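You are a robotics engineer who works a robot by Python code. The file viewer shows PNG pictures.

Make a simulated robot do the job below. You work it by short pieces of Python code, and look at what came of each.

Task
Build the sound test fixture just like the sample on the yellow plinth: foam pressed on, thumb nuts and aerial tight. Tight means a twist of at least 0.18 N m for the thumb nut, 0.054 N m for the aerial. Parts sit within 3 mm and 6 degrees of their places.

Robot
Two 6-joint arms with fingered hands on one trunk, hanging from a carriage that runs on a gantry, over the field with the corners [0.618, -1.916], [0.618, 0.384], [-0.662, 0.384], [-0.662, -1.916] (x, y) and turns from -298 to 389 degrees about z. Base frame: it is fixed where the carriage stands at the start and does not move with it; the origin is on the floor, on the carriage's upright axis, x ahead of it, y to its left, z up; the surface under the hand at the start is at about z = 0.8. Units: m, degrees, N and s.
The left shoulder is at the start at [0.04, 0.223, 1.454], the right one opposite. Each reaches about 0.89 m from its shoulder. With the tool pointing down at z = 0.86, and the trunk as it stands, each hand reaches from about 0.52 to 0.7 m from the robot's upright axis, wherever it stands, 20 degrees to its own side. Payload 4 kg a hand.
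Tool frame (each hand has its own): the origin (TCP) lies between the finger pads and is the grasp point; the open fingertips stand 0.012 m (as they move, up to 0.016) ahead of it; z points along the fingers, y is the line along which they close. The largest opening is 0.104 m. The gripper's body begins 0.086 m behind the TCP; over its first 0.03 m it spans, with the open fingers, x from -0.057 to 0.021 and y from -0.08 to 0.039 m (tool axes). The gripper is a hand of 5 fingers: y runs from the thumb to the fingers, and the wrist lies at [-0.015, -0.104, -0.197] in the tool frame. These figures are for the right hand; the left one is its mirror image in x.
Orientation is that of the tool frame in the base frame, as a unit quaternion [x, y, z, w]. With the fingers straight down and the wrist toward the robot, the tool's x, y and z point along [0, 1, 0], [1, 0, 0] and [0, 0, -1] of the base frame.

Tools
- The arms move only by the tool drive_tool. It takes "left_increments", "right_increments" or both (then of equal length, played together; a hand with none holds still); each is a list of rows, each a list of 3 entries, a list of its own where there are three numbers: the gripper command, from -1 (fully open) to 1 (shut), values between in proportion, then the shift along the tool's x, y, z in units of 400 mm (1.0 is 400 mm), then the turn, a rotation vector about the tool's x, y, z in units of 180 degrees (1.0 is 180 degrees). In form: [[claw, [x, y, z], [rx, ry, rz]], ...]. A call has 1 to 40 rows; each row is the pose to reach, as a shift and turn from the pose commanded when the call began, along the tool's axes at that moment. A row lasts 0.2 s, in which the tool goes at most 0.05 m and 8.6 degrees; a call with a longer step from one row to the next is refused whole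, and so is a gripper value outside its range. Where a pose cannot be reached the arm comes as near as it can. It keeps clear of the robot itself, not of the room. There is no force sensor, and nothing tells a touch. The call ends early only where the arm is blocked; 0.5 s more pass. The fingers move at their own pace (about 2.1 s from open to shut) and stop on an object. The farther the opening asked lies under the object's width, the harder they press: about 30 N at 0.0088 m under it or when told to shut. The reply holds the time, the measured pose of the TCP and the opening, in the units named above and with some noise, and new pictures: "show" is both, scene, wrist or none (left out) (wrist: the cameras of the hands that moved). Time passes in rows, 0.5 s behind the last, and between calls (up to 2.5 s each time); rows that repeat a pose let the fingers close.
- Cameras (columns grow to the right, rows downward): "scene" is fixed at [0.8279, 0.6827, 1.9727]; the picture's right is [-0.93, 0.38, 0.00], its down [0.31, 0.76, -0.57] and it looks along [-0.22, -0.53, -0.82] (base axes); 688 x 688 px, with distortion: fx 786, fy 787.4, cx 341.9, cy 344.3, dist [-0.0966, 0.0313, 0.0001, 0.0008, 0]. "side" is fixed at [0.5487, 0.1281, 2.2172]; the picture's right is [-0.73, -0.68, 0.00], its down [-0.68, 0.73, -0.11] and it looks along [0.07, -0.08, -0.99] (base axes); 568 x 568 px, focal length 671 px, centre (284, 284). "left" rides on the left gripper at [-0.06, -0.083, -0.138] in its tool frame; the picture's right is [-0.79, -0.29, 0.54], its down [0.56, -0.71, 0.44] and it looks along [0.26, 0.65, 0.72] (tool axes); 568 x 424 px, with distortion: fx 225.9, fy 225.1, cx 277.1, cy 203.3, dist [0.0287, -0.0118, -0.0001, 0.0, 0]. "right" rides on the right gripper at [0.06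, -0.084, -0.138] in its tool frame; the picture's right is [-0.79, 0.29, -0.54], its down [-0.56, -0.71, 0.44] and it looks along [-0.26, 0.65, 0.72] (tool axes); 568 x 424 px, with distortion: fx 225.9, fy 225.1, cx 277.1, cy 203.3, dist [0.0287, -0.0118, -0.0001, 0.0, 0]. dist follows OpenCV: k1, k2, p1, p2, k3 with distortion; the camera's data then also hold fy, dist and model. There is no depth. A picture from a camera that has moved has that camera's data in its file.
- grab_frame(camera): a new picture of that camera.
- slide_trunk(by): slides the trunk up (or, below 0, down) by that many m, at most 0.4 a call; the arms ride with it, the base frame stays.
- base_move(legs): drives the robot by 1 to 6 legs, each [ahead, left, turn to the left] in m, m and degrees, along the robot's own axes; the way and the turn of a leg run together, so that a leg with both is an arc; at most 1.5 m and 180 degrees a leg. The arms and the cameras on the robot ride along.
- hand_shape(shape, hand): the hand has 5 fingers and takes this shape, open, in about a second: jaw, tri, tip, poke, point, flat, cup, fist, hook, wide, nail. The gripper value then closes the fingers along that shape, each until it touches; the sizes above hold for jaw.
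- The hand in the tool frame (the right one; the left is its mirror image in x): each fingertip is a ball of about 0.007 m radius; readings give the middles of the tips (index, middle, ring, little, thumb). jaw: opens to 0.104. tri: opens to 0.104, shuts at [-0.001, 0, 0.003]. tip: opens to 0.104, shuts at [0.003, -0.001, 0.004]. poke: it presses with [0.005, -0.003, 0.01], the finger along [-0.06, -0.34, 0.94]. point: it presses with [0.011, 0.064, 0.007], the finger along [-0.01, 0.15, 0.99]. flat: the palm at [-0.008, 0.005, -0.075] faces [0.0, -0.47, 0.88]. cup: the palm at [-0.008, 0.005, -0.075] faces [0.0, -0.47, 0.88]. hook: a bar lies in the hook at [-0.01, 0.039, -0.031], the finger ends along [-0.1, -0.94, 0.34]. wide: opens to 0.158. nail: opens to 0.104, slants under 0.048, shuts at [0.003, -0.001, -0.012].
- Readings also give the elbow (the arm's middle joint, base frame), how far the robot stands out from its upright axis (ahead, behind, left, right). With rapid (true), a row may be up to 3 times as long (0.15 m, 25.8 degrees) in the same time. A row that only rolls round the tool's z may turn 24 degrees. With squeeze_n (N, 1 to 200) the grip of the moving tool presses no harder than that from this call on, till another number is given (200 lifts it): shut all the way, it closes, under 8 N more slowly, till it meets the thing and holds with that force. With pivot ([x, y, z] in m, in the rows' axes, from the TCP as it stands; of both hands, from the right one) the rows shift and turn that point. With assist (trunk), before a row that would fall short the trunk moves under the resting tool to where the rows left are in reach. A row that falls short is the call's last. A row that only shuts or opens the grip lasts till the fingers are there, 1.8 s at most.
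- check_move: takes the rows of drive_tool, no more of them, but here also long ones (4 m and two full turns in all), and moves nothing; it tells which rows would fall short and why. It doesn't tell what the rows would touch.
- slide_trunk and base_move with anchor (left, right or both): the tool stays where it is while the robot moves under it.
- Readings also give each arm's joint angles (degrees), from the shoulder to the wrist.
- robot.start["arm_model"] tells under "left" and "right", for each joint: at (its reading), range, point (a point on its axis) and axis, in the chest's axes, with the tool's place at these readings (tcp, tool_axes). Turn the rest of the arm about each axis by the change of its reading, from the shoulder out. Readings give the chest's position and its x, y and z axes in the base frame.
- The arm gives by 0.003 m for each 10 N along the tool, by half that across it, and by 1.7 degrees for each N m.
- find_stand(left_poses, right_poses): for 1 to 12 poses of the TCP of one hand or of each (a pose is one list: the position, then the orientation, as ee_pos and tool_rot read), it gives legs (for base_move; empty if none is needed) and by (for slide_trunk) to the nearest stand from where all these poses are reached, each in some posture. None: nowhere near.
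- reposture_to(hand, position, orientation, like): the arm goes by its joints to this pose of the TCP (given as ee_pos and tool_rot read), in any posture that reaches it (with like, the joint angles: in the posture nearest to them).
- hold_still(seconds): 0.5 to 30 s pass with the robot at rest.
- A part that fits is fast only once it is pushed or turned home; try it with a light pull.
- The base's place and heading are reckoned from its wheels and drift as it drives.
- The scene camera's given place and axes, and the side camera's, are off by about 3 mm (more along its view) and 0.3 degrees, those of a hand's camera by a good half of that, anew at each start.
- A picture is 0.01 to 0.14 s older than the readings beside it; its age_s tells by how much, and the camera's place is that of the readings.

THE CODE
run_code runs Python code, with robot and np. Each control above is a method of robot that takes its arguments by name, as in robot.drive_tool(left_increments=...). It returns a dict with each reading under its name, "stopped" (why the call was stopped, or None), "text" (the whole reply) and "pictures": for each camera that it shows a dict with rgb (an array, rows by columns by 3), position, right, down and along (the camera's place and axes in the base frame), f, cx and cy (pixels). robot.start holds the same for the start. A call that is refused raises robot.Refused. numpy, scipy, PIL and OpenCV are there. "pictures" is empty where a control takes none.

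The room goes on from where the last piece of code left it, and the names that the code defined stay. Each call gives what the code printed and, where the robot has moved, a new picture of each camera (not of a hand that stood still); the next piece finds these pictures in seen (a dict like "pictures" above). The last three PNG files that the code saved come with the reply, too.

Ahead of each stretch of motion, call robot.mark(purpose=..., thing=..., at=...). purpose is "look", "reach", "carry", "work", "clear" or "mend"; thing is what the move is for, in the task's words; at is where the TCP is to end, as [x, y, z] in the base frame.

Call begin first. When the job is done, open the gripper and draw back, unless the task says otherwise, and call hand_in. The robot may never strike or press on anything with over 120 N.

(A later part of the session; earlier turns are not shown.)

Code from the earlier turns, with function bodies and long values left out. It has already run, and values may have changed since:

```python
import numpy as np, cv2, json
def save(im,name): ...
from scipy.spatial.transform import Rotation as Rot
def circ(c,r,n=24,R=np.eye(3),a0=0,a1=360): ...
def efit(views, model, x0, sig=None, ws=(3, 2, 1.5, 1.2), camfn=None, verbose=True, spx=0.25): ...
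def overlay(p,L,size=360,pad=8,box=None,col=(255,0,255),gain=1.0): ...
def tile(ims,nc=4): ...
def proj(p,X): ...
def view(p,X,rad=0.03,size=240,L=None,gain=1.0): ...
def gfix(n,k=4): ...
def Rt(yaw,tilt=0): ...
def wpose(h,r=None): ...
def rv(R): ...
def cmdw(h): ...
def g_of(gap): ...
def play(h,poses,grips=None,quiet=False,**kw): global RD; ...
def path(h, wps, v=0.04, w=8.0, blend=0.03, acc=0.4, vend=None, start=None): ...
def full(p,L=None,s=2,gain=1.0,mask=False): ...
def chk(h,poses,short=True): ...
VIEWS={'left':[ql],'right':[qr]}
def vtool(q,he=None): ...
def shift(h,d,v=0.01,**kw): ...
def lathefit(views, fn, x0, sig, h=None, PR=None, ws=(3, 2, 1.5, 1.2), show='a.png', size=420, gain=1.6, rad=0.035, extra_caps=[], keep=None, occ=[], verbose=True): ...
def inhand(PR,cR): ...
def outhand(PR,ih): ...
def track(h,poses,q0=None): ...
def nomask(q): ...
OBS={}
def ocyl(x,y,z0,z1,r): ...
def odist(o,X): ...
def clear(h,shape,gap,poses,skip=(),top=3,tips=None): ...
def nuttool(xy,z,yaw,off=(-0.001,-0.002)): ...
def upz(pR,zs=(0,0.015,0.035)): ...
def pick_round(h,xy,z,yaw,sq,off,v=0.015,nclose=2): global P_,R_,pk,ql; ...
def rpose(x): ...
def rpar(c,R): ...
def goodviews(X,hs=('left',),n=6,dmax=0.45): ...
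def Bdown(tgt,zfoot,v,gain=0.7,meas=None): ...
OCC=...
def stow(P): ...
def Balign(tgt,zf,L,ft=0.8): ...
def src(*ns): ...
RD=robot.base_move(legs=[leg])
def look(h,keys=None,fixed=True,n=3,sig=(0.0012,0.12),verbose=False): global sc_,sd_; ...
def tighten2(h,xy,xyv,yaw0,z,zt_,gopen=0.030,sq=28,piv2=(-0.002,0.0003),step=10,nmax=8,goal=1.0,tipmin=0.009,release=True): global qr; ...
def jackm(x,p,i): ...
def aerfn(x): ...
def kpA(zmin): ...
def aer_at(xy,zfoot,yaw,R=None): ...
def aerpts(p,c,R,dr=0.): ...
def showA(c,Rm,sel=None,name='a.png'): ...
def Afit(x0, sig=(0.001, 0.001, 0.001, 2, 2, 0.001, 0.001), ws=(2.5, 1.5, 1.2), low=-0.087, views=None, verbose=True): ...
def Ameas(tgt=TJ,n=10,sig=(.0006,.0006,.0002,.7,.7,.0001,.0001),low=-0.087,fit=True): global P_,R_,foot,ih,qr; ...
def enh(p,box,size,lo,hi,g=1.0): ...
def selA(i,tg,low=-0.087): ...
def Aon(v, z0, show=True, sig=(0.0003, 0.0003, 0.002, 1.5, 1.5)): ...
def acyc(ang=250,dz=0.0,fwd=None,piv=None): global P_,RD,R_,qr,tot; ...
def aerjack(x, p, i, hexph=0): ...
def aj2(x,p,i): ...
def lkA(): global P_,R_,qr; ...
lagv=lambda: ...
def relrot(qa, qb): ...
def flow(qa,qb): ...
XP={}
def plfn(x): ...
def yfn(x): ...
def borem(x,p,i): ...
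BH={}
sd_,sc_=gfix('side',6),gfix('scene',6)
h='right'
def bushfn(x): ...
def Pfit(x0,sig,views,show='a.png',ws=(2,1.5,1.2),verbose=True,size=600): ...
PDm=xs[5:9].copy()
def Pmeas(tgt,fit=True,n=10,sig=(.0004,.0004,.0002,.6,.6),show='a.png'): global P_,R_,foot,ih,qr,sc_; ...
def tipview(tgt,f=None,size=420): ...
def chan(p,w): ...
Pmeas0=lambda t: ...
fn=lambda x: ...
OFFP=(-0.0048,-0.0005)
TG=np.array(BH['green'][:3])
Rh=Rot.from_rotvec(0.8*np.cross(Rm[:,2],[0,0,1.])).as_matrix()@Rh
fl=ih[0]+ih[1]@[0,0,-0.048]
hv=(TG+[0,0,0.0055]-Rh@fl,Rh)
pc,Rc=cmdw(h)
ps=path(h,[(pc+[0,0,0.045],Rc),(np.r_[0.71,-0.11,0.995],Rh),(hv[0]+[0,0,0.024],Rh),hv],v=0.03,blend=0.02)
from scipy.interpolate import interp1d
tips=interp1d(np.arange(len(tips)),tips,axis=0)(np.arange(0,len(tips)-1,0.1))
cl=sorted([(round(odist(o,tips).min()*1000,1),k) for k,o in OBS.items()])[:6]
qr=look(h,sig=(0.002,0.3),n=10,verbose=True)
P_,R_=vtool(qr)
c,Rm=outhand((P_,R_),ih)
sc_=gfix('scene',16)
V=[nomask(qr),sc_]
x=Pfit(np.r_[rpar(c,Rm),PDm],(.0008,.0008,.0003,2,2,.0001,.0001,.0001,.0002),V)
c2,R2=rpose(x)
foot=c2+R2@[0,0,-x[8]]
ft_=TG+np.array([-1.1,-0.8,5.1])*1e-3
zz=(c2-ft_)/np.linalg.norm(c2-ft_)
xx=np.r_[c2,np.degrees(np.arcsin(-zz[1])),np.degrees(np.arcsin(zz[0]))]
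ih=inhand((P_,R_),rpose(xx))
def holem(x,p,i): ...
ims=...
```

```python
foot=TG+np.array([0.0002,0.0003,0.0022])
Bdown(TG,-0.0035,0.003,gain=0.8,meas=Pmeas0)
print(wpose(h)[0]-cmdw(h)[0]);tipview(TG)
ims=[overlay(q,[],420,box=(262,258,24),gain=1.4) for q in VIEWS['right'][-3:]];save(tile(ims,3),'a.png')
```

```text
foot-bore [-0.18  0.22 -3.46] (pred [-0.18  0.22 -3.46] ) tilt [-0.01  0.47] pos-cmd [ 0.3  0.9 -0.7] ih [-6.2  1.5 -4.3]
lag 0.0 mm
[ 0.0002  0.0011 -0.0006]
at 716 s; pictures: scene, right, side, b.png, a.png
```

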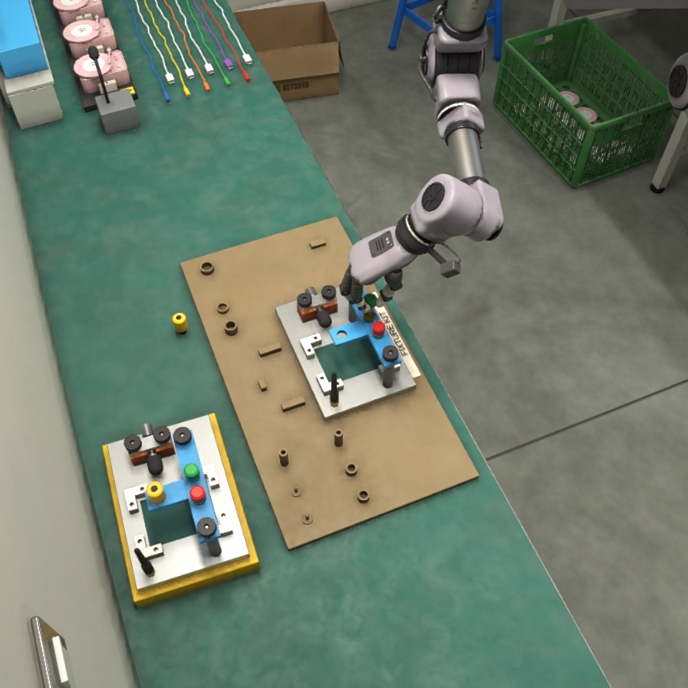

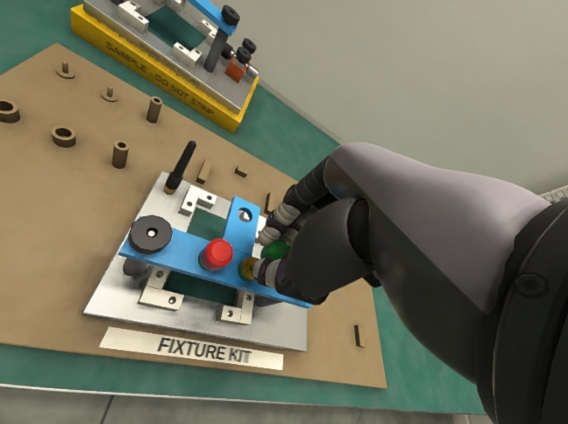

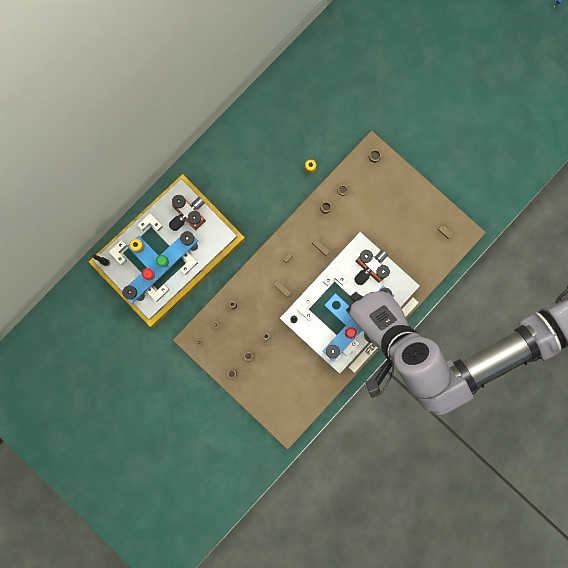

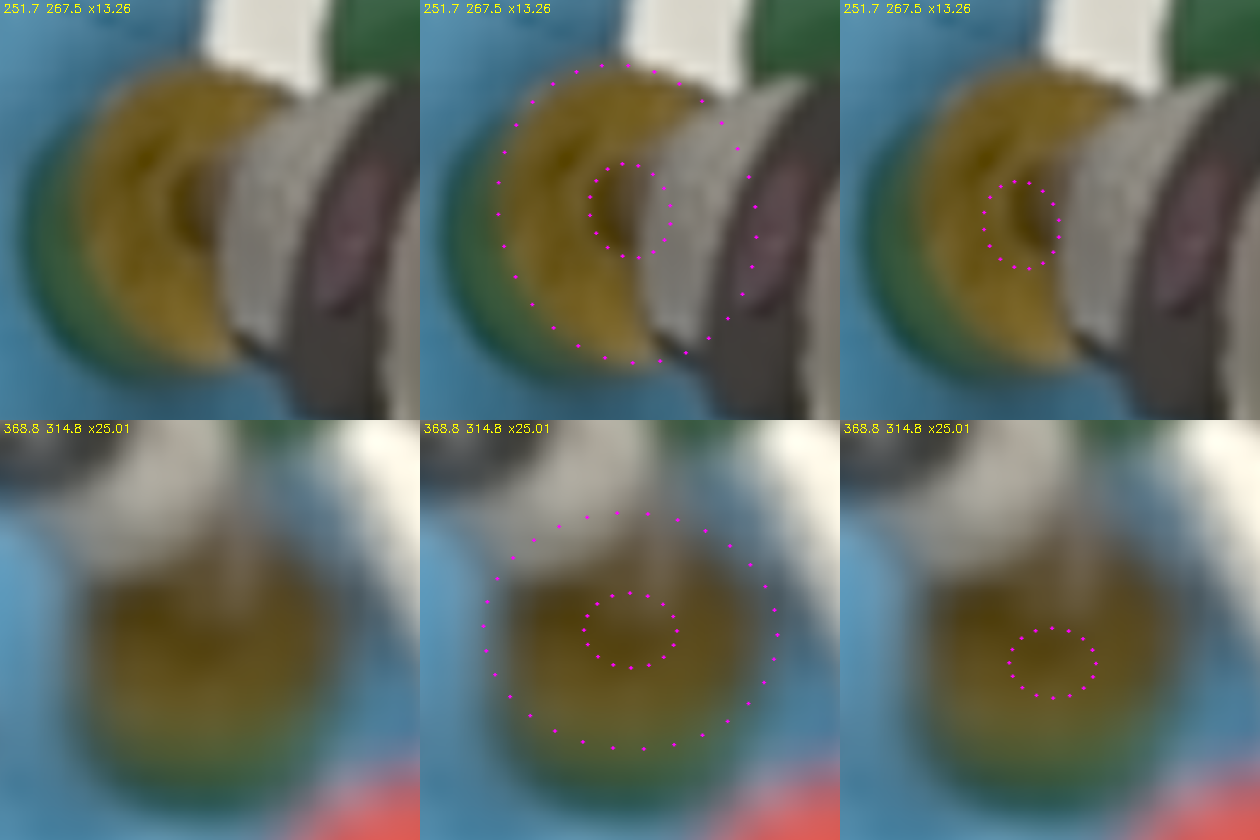

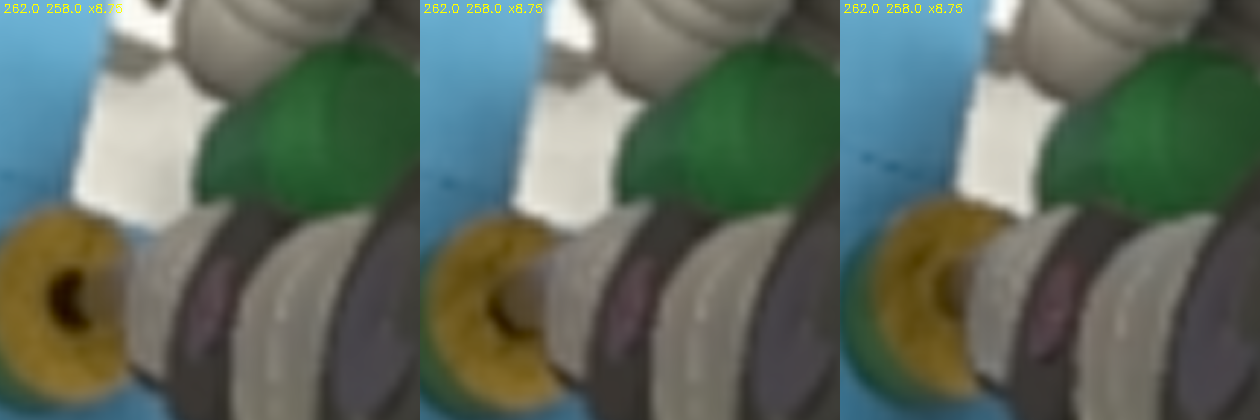

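```python
c,Rm=outhand((P_,R_),ih);print(c-TG)
foot[:2]=c[:2]
Bdown(TG,-0.0348,0.008,gain=0.5,meas=Pmeas0)
print(wpose(h)[0]-cmdw(h)[0]);c,Rm=outhand((P_,R_),ih)
x=lathefit([nomask(qr),sc_],fn,rpar(c,Rm),(.0005,.0005,.001,.5,.5),h='right',PR=(P_,R_),ws=(2,1.5,1.2),show='a.png',size=600,rad=0.04,gain=1.4,keep=lambda Pw,i:Pw[:,2]>TG[2]+0.0003)
print(c-TG,x[:3]-TG,np.array(RD['right_fingertips'])[[0,1,4]])
# plan for yellow, and a look at the sample's yellow piece
ys=stow([0.5452,-0.0119,0.9123+0.0268]);print(ys)
gv=goodviews(ys,hs=('left','right'),n=4,dmax=0.5);print([(round(d,3),k) for d,k,v in gv])
save(tile([view(v,ys-[0,0,0.015],0.045,420,None,1.4) for d,k,v in gv]+[view(p,ys-[0,0,0.015],0.045,420,None,1.4) for p in(sc_,sd_)],3),'b.png')
```

```text
[0.0002 0.0002 0.0444]
foot-bore [ -0.42  -0.35 -34.12] (pred [ -0.42  -0.35 -34.12] ) tilt [-0.    0.54] pos-cmd [ 0.2  0.4 -0.1] ih [-6.2  1.5 -4.3]
lag 0.7 mm
[ 0.0004 -0.001  -0.001 ]
fit [ 0.4895 -0.0252  0.9365 -0.0138  0.5067] sd [0.0002 0.0002 0.0003 0.4846 0.4891] ['8/19 0.57', '18/31 0.19']
[ 0.     -0.0003  0.0138] [-0.0004  0.0002  0.0149] [[ 0.0065  0.0102  0.0036]
 [-0.0099  0.0146  0.0042]
 [-0.0003 -0.0138  0.003 ]]
[0.8997 0.1671 0.9617]
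[(np.float64(0.229), ('left', 33)), (np.float64(0.243), ('left', 32)), (np.float64(0.276), ('left', 74)), (np.float64(0.295), ('left', 54))]
at 717 s; pictures: scene, right, side, a.png, b.png
```

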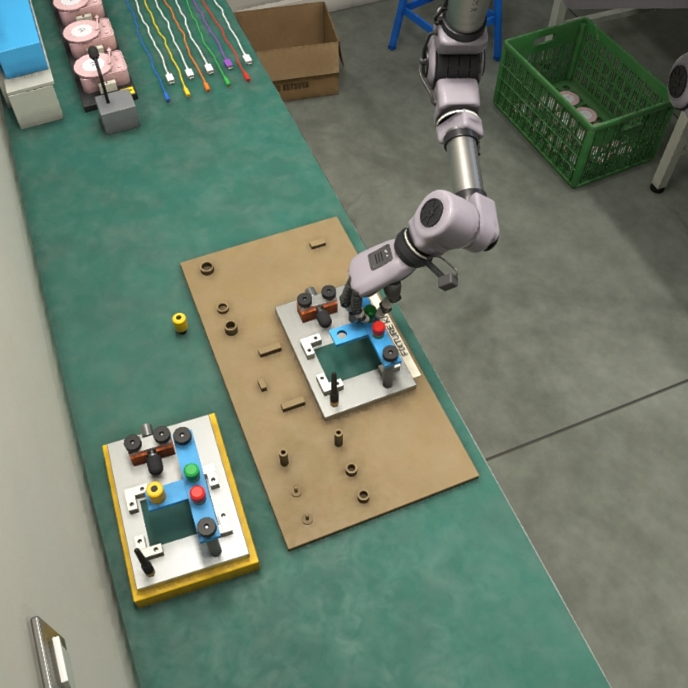

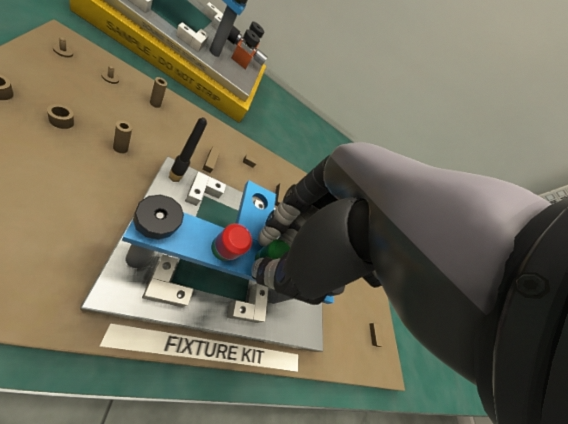

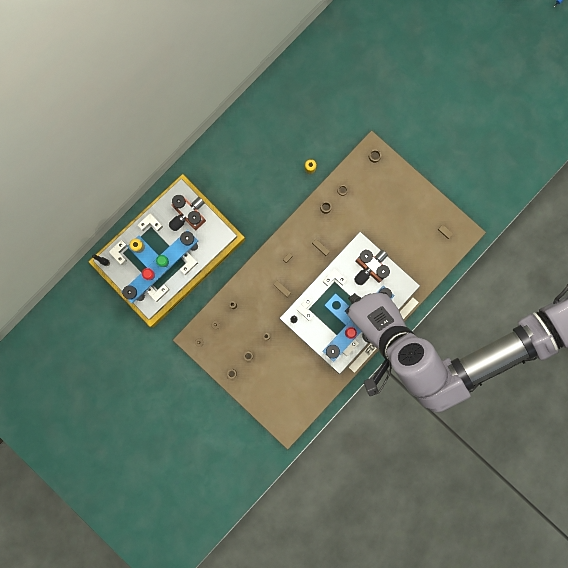

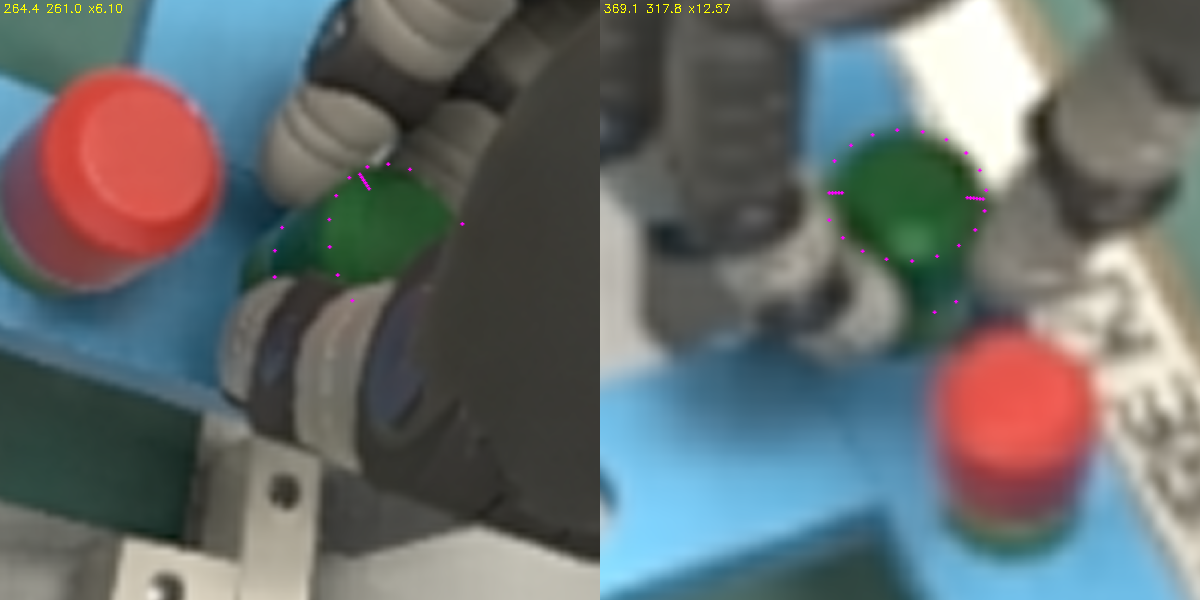

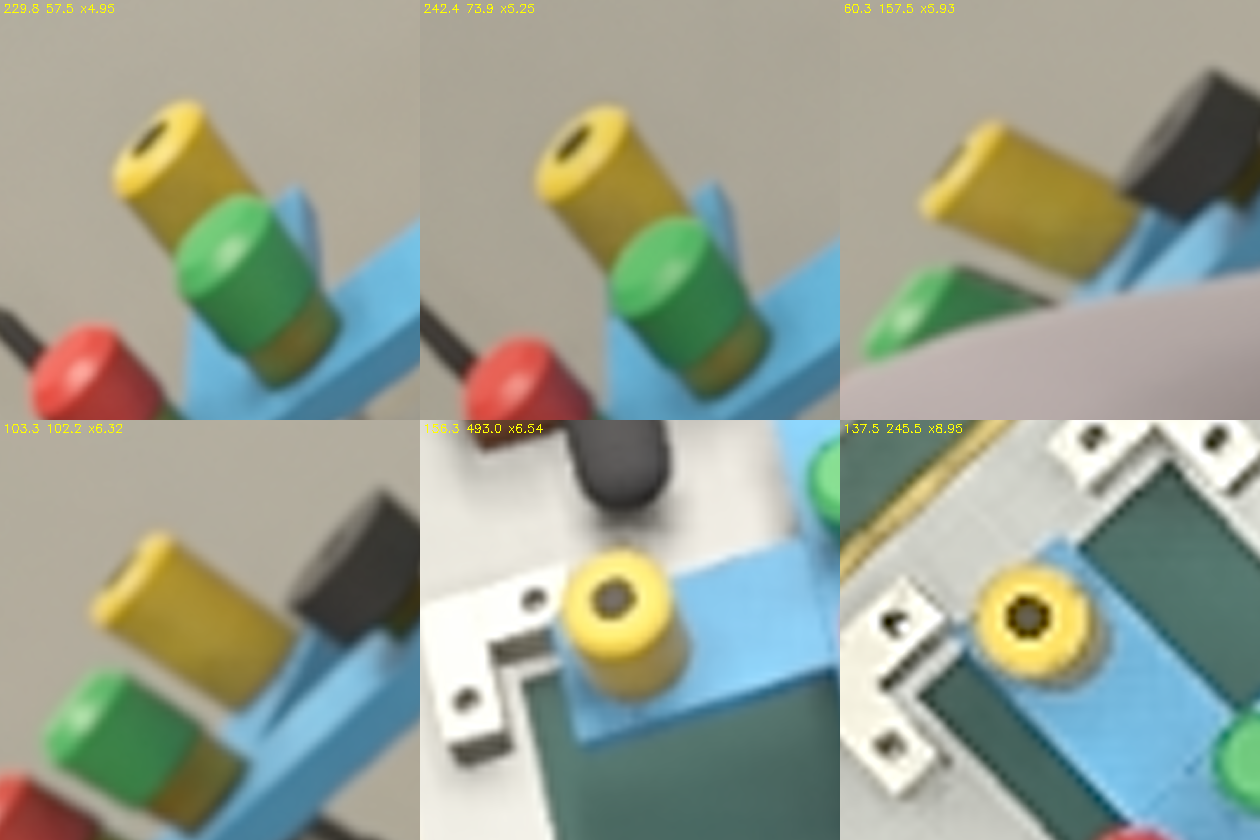

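```python
OBS['green']=ocyl(*TG[:2],0.9215,0.936,0.011);OCC.append('green')
TY=np.array([0.5452,-0.0118,0.9123])
pc,Rc=cmdw(h);st=(pc-[0,0,0.0013],Rc)
for yw in(-20,-15,-10,0):
    hv=nuttool(XP['yel'][:2]+[-0.0003,0.0005],0.864,yw,OFFP);pk_=nuttool(XP['yel'][:2],0.8375,yw,OFFP)
    ps=path(h,[(pc+[0,0,0.04],Rc),(np.r_[0.70,-0.15,0.965],hv[1]),(np.r_[hv[0][:2],0.91],hv[1]),hv],v=0.035,blend=0.018,start=st)
    print(yw,len(ps),clear(h,'tri',0.036,ps[2:]+[pk_],top=4),track(h,ps+[pk_])[1].round(1)[[0,-2,-1]])
    pl=nuttool(TY[:2],0.9123+0.0268-0.004,yw,OFFP);print('   place',clear(h,'tri',0.036,upz(pl),top=4),clear(h,'tri',0.016,upz(pl),top=3),track(h,upz(pl))[1].round(1))
print(clear(h,'tri',0.034,upz(st),top=4))
```

```text
-20 15 [('yel', 5.1, 'mid0'), ('board', 20.2, 'th0'), ('green', 22.9, 'th0'), ('table', 26.0, 'idx0')] [11.1 15.2  9.4]
   place [('T2', 11.9, 'mid0'), ('red', 12.2, 'th1'), ('bushR', 19.1, 'th0'), ('T1', 19.1, 'th0')] [('T2', 11.6, 'idx0'), ('red', 17.4, 'th1'), ('green', 25.1, 'th1')] [20.2 20.7 21.5]
-15 15 [('yel', 5.1, 'mid0'), ('board', 19.6, 'th0'), ('green', 22.9, 'th0'), ('table', 26.0, 'idx0')] [11.1 15.3  9.7]
   place [('red', 11.9, 'th1'), ('T2', 12.1, 'th0'), ('T1', 18.4, 'th0'), ('bushR', 18.7, 'th0')] [('T2', 11.6, 'idx0'), ('red', 17.1, 'th1'), ('green', 23.1, 'th1')] [20.6 21.2 22. ]
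-10 15 [('yel', 5.1, 'mid0'), ('board', 19.1, 'th0'), ('green', 22.9, 'th0'), ('table', 26.0, 'idx0')] [11.1 15.4  9.7]
   place [('red', 12.0, 'th0'), ('T2', 12.1, 'th0'), ('green', 17.7, 'th1'), ('T1', 17.8, 'th0')] [('T2', 11.6, 'idx0'), ('red', 17.1, 'th1'), ('green', 21.3, 'th1')] [21.2 21.8 22.7]
0 14 [('yel', 5.1, 'mid0'), ('board', 18.4, 'th0'), ('green', 23.3, 'th0'), ('table', 26.0, 'idx0')] [11.1 15.   9.3]
   place [('T2', 12.1, 'th0'), ('red', 13.4, 'th0'), ('green', 13.7, 'th0'), ('T1', 17.1, 'th0')] [('T2', 11.6, 'idx0'), ('red', 17.9, 'th1'), ('green', 18.1, 'th1')] [22.7 23.4 24.5]
[('green', 3.3, 'mid0'), ('bushG', 5.4, 'mid0'), ('T2', 6.6, 'idx0'), ('T1', 7.7, 'mid0')]
at 717 s; pictures: none, as the robot has not moved
```

```python
yw=-15;gy=g_of(0.037)
hv=nuttool(XP['yel'][:2]+[-0.0003,0.0005],0.864,yw,OFFP);pk_=nuttool(XP['yel'][:2],0.8375,yw,OFFP)
ps=path(h,[(pc+[0,0,0.04],Rc),(np.r_[0.70,-0.15,0.965],hv[1]),(np.r_[hv[0][:2],0.91],hv[1]),hv],v=0.035,blend=0.018,start=st)
print([((p-pc)*1000).round(1) for p,R in ps[:3]]);print(chk(h,ps))
assert np.linalg.norm((ps[0][0]-pc)[:2])<0.001 and (ps[1][0]-pc)[2]>0.028
play(h,[st,st],[1.0,gy],quiet=True)
robot.mark(purpose='reach',thing='yellow piece',at=[float(v) for v in pk_[0]])
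play(h,ps)
qr=look(h,sig=(0.002,0.3),n=8,verbose=True);P_,R_=vtool(qr);print(((P_-cmdw(h)[0])*1000).round(2),rv(R_@cmdw(h)[1].T).round(2))
x0=np.r_[XP['yel'][:2],0.8415,0,0]
x=lathefit([nomask(qr),sc_],yfn,x0,(.002,.002,.0003,.1,.1),h=h,PR=(P_,R_),show='b.png',size=500)
x1=lathefit([nomask(qr)],yfn,x0,(.002,.002,.0001,.1,.1),h=h,PR=(P_,R_),show=None)
x2=lathefit([sc_],yfn,x0,(.002,.002,.0001,.1,.1),h=h,PR=(P_,R_),show=None)
print(R_.T@(x1[:3]-P_),R_.T@(x2[:3]-P_))
xg_=lathefit([sc_,sd_],plfn,np.r_[TG[:2],0.934,0,0],(.001,.001,.001,.1,.1),show='a.png',keep=lambda Pw,i:Pw[:,2]>TG[2]-0.0003)
```

```text
[array([-0. ,  0. , 11.7]), array([ 4.7, -2.9, 36.1]), array([ 31.6, -19.6,  39.1])]
every row is in reach
right fingertips at the last pose, as now bent (base frame): [[0.796, -0.194, 0.86], [0.796, -0.211, 0.86], [0.773, -0.222, 0.93], [0.767, -0.237, 0.934], [0.771, -0.193, 0.861]]
right t=722.4 pos [ 0.7832 -0.1963  0.8622] yaw -15.13 z-axis [-0.0016 -0.0012 -1.    ] | meas-cmd mm [-2.13 -0.21 -1.75] deg [-0.07  0.09 -0.13] gap 0.0368 stopped None
loc [-1.13 -0.04 -0.1 ] [-0.02  0.08  0.05] score 53/60
[-1.81 -1.11 -0.86] [-0.12  0.1  -0.02]
fit [ 0.7838 -0.2015  0.8416 -0.0134 -0.0157] sd [0.0001 0.0001 0.0002 0.0926 0.0952] ['42/42 0.18', '56/56 0.14']
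fit [ 0.784  -0.2016  0.8415 -0.0135 -0.0031] sd [0.0001 0.0001 0.0001 0.0955 0.0968] ['42/42 0.16']
fit [ 0.7836 -0.2014  0.8415 -0.0067 -0.0088] sd [0.0001 0.0002 0.0001 0.0981 0.0981] ['56/56 0.11']
[-0.0041  0.0016  0.0217] [-0.0039  0.0012  0.0217]
fit [ 0.4892 -0.0267  0.9341 -0.0038 -0.0048] sd [0.0001 0.0002 0.0004 0.0995 0.0985] ['46/56 0.13', '47/55 0.09']
at 722 s; pictures: scene, right, side, b.png, a.png
```

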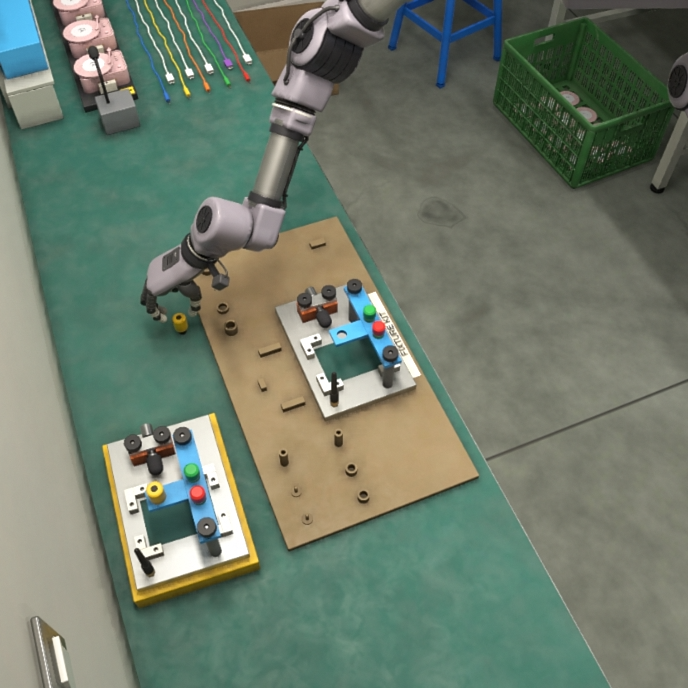

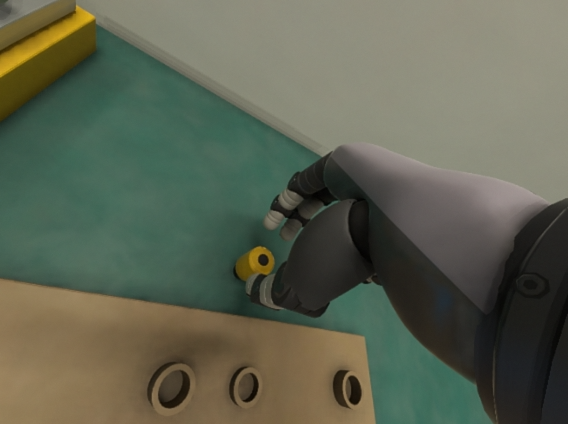

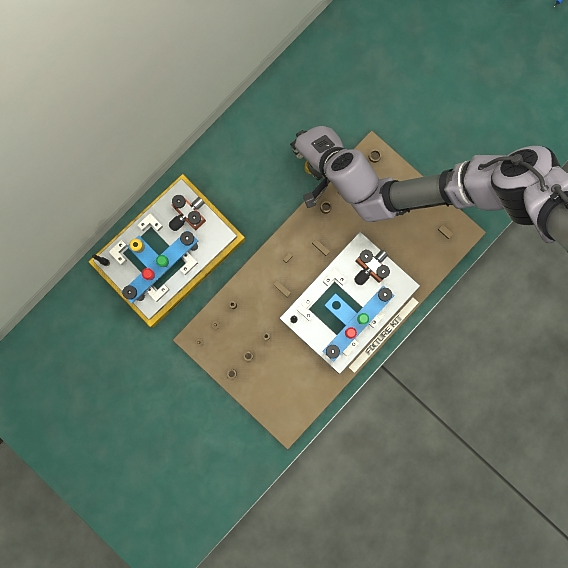

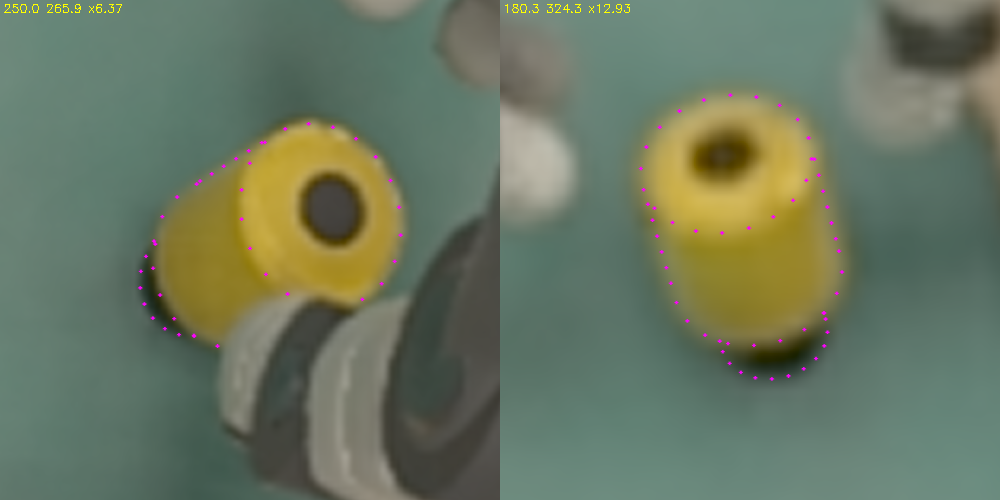

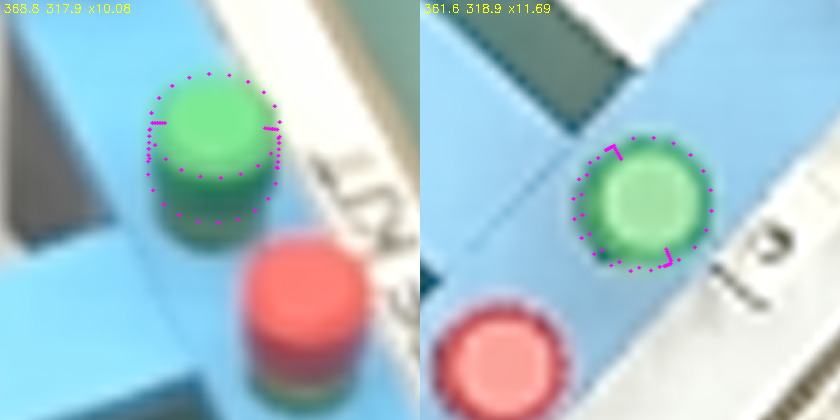

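```python
pick_round(h,np.array([0.7838,-0.2015]),0.8385,-15,12,(-0.0048,-0.0002))
qr=look(h,sig=(0.002,0.3),n=8,verbose=True);P_,R_=vtool(qr);print(((P_-cmdw(h)[0])*1000).round(2),rv(R_@cmdw(h)[1].T).round(2))
x=lathefit([nomask(qr),sc_],yfn,np.r_[0.7838,-0.2015,0.8415,0,0],(.002,.002,.0002,2,2),h=h,PR=(P_,R_),show='b.png',size=500)
print(np.array(RD['right_fingertips']));ih=inhand((P_,R_),rpose(x));print(ih[0],ih[1][:,2])
for vv in(sc_,sd_): efit([vv],holem,np.r_[TY,0.0081],[.001,.001,.00005,.0003],ws=(2,1.5,1.2))
gv=[v for v in VIEWS['right'][-8:] if np.linalg.norm(v['position']-TY)<0.27]
for vv in gv: 
    if not vv['mask'][tuple(proj(vv,TY)[0][::-1].round().astype(int))]: efit([vv],holem,np.r_[TY,0.0081],[.001,.001,.00005,.0003],ws=(2,1.5,1.2))
```

```text
right t=725.0 pos [ 0.7842 -0.1962  0.8386] yaw -15.13 z-axis [-0.0004 -0.0028 -1.    ] | meas-cmd mm [-2.89 -0.39 -0.71] deg [-0.28  0.13 -0.15] gap 0.0169 stopped None
loc [-1.04  0.06 -0.23] [-0.01 -0.01  0.11] score 51/58
[-1.31 -0.13 -0.67] [-0.41  0.09 -0.05]
fit [ 0.7829 -0.2047  0.8416  4.3351  0.3925] sd [0.0003 0.0002 0.0002 0.3682 0.6352] ['19/23 0.17', '35/38 0.21']
[[ 0.006   0.0076  0.0037]
 [-0.0102  0.0169  0.0047]
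 [-0.0256 -0.0076 -0.056 ]
 [-0.0426 -0.01   -0.0622]
 [-0.0001 -0.0192  0.0027]]
[-0.0092 -0.0005 -0.0028] [-0.0761  0.0278 -0.9967]
fit [ 0.5446 -0.0125  0.9123  0.0083] sd [0.0001 0.0001 0.     0.0001] ['32/32 0.06']
fit [ 0.5445 -0.0128  0.9123  0.0084] sd [0.0001 0.0001 0.     0.0001] ['32/32 0.05']
Traceback (most recent call last):
  File "code315", line 8, in <module>
    if not vv['mask'][tuple(proj(vv,TY)[0][::-1].round().astype(int))]: efit([vv],holem,np.r_[TY,0.0081],[.001,.001,.00005,.0003],ws=(2,1.5,1.2))
           ~~~~~~~~~~^^^^^^^^^^^^^^^^^^^^^^^^^^^^^^^^^^^^^^^^^^^^^^^^^
IndexError: index 36447 is out of bounds for axis 0 with size 424
at 725 s; pictures: scene, right, side, b.png
```

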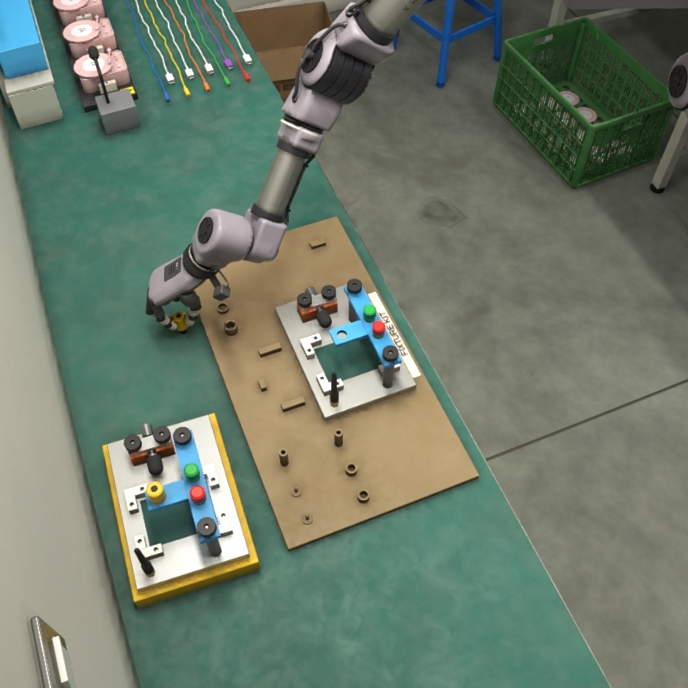

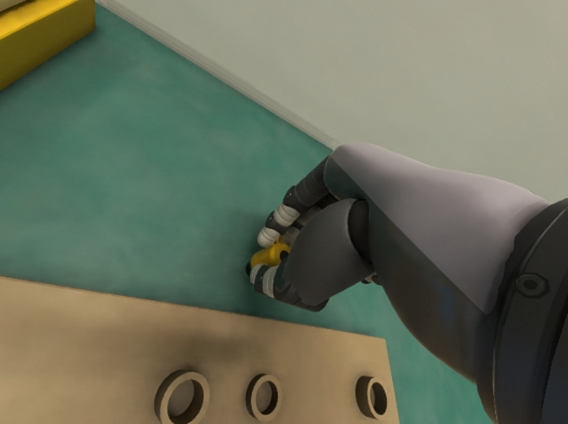

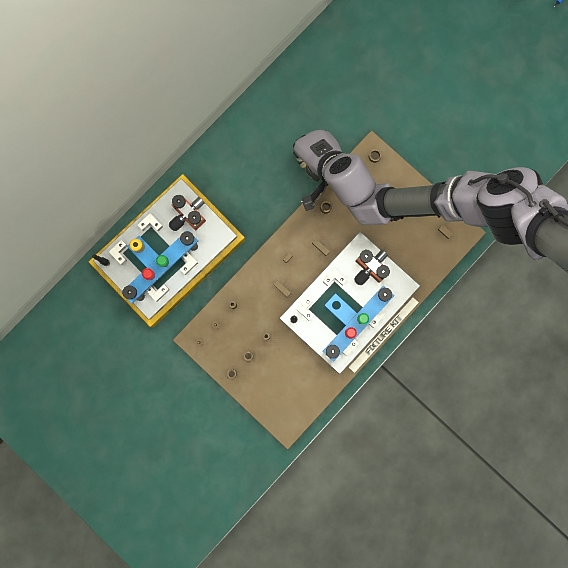

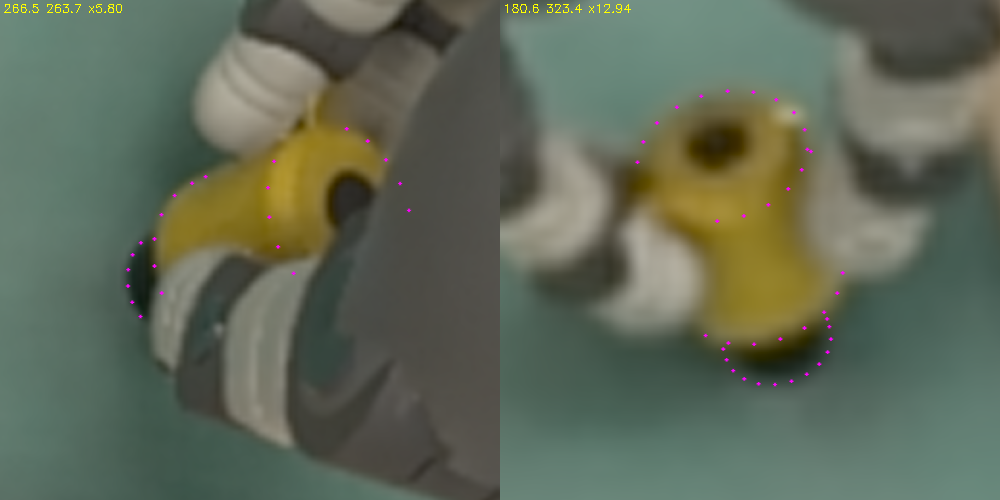

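```python
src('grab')
r_=robot.grab_frame(camera='right');print([k for k in r_.keys()]);print(r_.get('right_fingertips'),r_.get('right_finger_gap'),r_.get('time_s'))
qa=VIEWS['right'][-1]
qr=look(h,sig=(0.002,0.3),n=10,verbose=True);P_,R_=vtool(qr);sc_=gfix('scene',12)
x=lathefit([nomask(qr),sc_],yfn,x,(.002,.002,.0004,2,2),h=h,PR=(P_,R_),show='b.png',size=500)
ih=inhand((P_,R_),rpose(x));print(ih[0],ih[1][:,2])
save(tile([overlay(q,[],600,box=(272,255,36),gain=1.6) for q in(qa,qr)],2),'a.png')
```

```text
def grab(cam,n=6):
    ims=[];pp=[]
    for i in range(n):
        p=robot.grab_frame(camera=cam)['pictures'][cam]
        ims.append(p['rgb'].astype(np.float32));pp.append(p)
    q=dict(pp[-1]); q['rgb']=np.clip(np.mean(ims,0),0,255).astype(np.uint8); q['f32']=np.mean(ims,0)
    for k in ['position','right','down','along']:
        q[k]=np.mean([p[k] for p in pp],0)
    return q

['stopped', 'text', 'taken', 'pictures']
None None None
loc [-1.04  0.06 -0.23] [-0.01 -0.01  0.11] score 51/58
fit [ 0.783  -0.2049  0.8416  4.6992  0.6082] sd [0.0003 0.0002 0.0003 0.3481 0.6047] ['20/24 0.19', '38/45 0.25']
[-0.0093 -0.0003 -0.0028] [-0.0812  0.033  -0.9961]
at 725 s; pictures: b.png, a.png
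```

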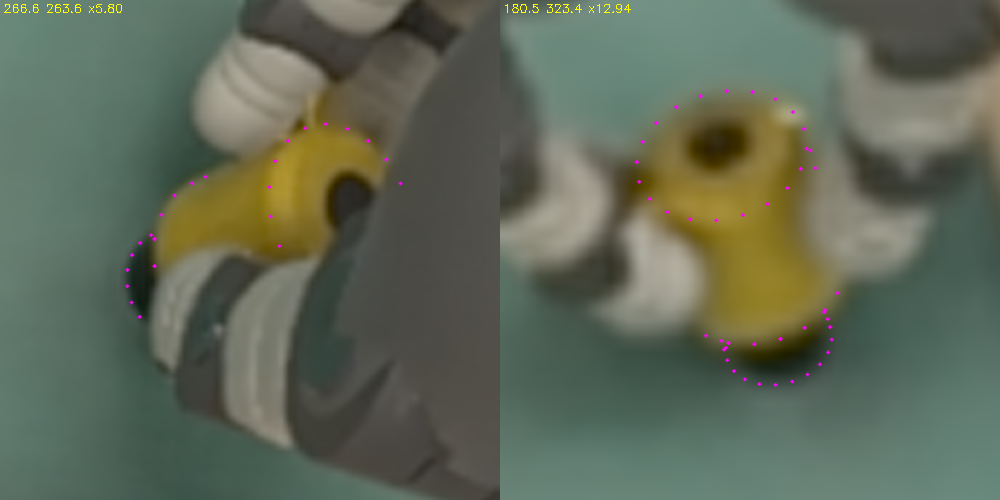

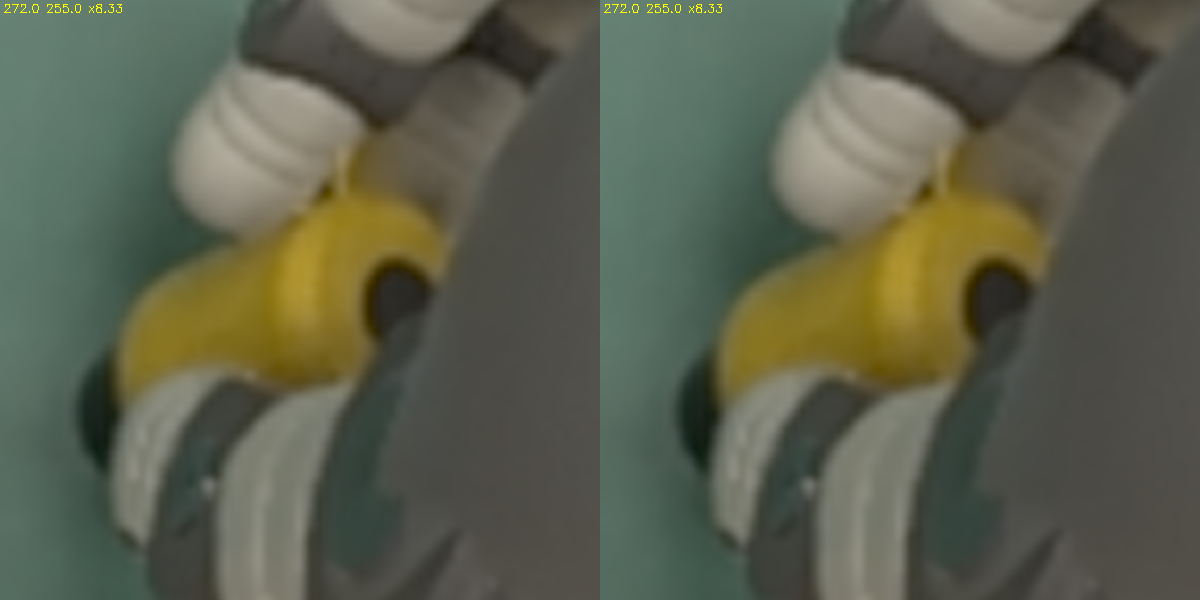

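```python
OBS.pop('yel');OCC.remove('yel')
TY=np.array([0.5449,-0.0119,0.9123])
robot.mark(purpose='carry',thing='yellow piece',at=[0.5465,-0.0035,0.936])
shift(h,[0,0,0.02],v=0.012)
print(np.array(RD['right_fingertips'])[[0,1,4]])
qr=look(h,sig=(0.002,0.3),n=10,verbose=True);P_,R_=vtool(qr);sc_=gfix('scene',12)
x=lathefit([nomask(qr),sc_],yfn,rpar(*outhand((P_,R_),ih)),(.002,.002,.0005,2,2),h=h,PR=(P_,R_),show='b.png',size=500)
ih=inhand((P_,R_),rpose(x));print(ih[0],ih[1][:,2])
save(tile([overlay(q,[],600,box=(272,255,36),gain=1.6) for q in(qa,qr)],2),'a.png')
```

```text
right t=726.3 pos [ 0.7864 -0.1958  0.8586] yaw -15.13 z-axis [ 0.0035  0.0052 -1.    ] | meas-cmd mm [-0.69  0.01 -0.71] deg [ 0.18 -0.1  -0.15] gap 0.0001 stopped None
[[ 0.0058  0.0043  0.0037]
 [-0.0095  0.0079  0.0038]
 [-0.0004 -0.0096  0.0033]]
loc [-0.25 -0.15  0.17] [-0.04  0.03  0.06] score 51/59
fit [ 0.7842 -0.2064  0.8621  1.8998  2.7637] sd [0.0005 0.0003 0.0005 0.6249 0.9513] ['8/21 0.20', '19/32 0.27']
[-0.0119  0.0011 -0.0031] [-0.0158  0.0588 -0.9981]
at 726 s; pictures: scene, right, side, b.png, a.png
```

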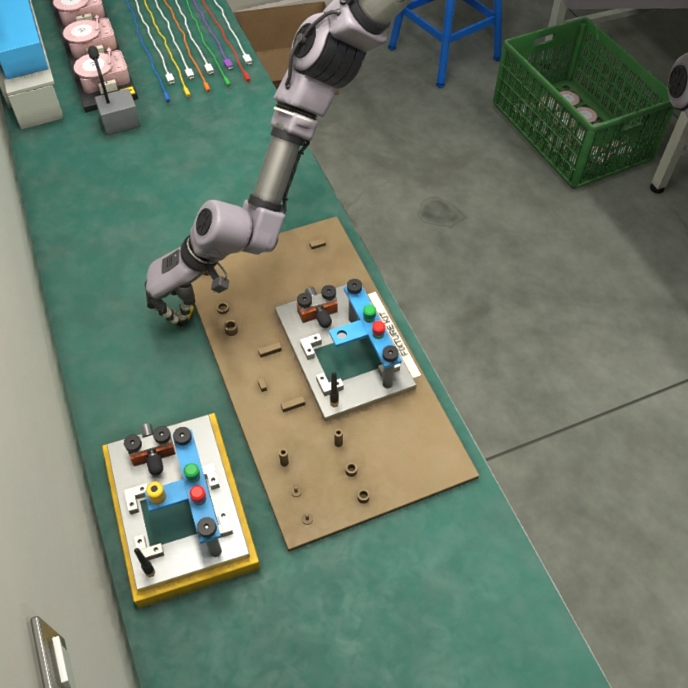

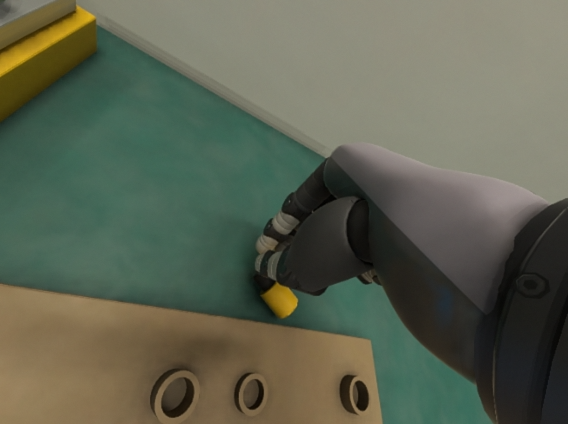

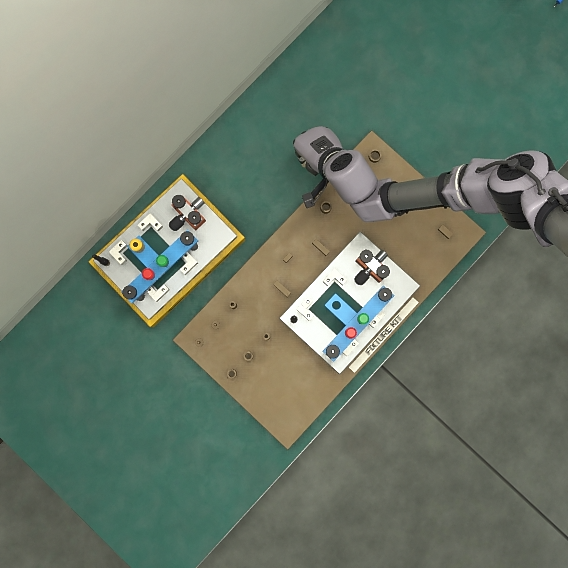

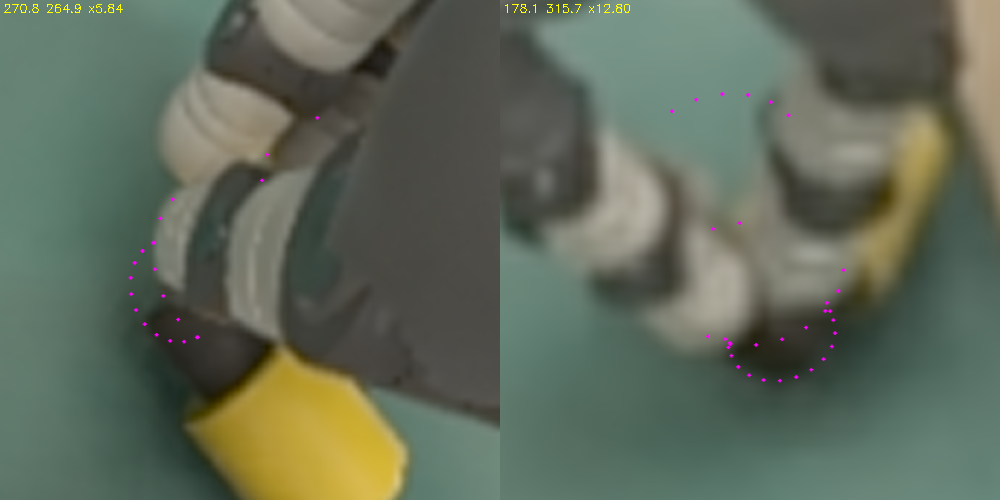

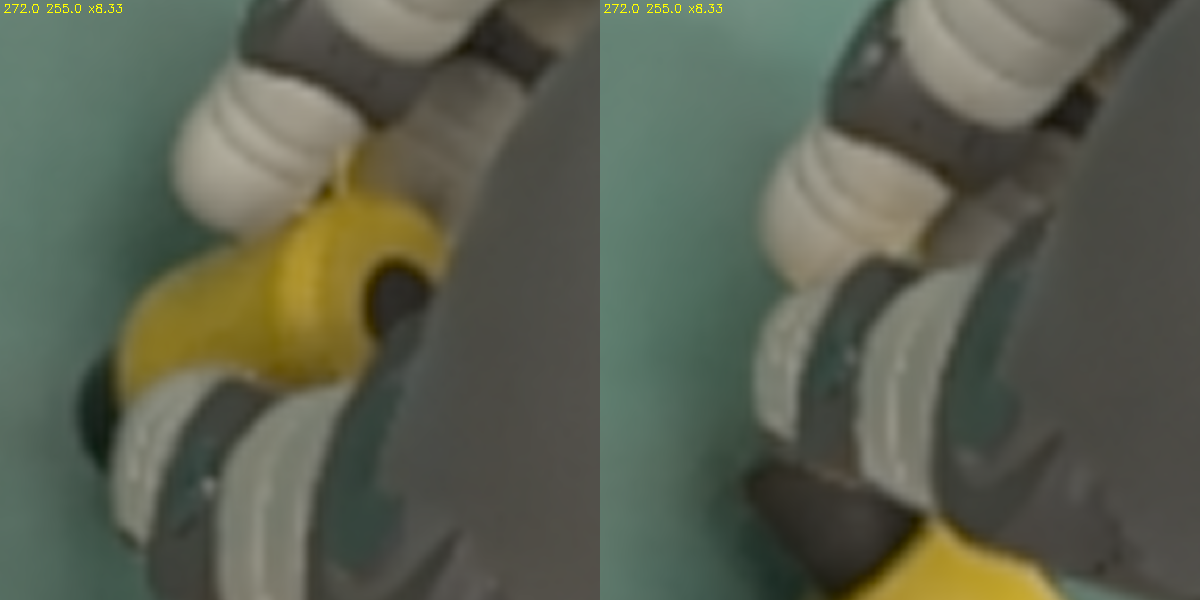

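```python
qr=look(h,sig=(0.002,0.3),n=10,verbose=True);P_,R_=vtool(qr);sc_=gfix('scene',12);sd_=gfix('side',12)
X=np.array([0.77,-0.215,0.812])
save(tile([view(p,X,0.07,560,None,1.5) for p in(qr,sc_,sd_)],3),'a.png');save(full(qr,gain=1.4),'b.png')
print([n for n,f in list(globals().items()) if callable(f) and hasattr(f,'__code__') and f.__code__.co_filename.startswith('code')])
```

```text
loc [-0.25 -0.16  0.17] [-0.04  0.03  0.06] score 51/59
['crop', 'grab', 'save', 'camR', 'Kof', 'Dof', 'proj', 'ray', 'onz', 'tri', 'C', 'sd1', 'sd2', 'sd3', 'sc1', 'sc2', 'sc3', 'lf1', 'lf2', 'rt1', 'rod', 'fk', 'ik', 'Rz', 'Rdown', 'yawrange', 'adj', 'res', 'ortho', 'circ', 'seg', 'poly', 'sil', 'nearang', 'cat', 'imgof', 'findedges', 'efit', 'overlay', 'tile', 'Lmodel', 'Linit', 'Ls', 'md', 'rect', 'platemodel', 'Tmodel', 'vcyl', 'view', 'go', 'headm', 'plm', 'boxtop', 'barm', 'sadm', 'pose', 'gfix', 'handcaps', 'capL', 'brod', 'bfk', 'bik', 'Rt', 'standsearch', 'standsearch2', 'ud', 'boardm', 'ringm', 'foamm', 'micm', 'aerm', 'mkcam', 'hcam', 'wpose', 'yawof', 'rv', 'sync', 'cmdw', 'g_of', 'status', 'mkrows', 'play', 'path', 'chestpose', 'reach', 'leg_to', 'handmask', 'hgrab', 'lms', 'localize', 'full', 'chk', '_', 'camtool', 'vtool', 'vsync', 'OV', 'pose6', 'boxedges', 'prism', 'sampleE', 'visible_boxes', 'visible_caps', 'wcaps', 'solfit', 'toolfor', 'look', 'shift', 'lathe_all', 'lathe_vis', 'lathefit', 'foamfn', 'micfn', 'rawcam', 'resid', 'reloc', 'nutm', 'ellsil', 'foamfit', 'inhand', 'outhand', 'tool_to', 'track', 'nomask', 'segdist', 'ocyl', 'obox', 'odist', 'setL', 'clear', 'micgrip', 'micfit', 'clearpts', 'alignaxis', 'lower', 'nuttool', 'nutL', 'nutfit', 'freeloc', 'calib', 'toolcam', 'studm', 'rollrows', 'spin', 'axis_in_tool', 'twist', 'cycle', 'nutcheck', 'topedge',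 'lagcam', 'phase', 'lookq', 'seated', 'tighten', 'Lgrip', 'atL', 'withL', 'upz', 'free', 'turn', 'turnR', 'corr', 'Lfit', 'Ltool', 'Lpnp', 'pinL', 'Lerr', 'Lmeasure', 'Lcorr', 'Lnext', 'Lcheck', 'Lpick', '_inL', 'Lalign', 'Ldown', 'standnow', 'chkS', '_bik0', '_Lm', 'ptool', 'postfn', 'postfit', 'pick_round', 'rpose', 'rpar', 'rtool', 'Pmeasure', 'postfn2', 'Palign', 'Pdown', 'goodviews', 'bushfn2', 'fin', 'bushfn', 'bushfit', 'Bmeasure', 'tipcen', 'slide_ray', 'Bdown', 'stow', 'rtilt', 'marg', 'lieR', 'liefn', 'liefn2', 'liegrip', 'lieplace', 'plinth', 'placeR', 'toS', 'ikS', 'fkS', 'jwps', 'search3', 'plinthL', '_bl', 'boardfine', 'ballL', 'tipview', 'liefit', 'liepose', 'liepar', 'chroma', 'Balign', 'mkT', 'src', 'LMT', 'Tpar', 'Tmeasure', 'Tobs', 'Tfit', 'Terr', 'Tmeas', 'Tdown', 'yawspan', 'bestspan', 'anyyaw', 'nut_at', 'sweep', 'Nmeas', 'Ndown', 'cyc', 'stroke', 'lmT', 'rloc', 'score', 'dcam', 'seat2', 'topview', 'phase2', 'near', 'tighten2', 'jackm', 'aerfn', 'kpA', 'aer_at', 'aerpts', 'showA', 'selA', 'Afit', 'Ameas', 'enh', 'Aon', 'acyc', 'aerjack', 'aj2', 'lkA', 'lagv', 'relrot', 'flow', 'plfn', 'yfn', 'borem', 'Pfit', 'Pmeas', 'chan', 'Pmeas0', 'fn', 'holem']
at 726 s; pictures: a.png, b.png
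```

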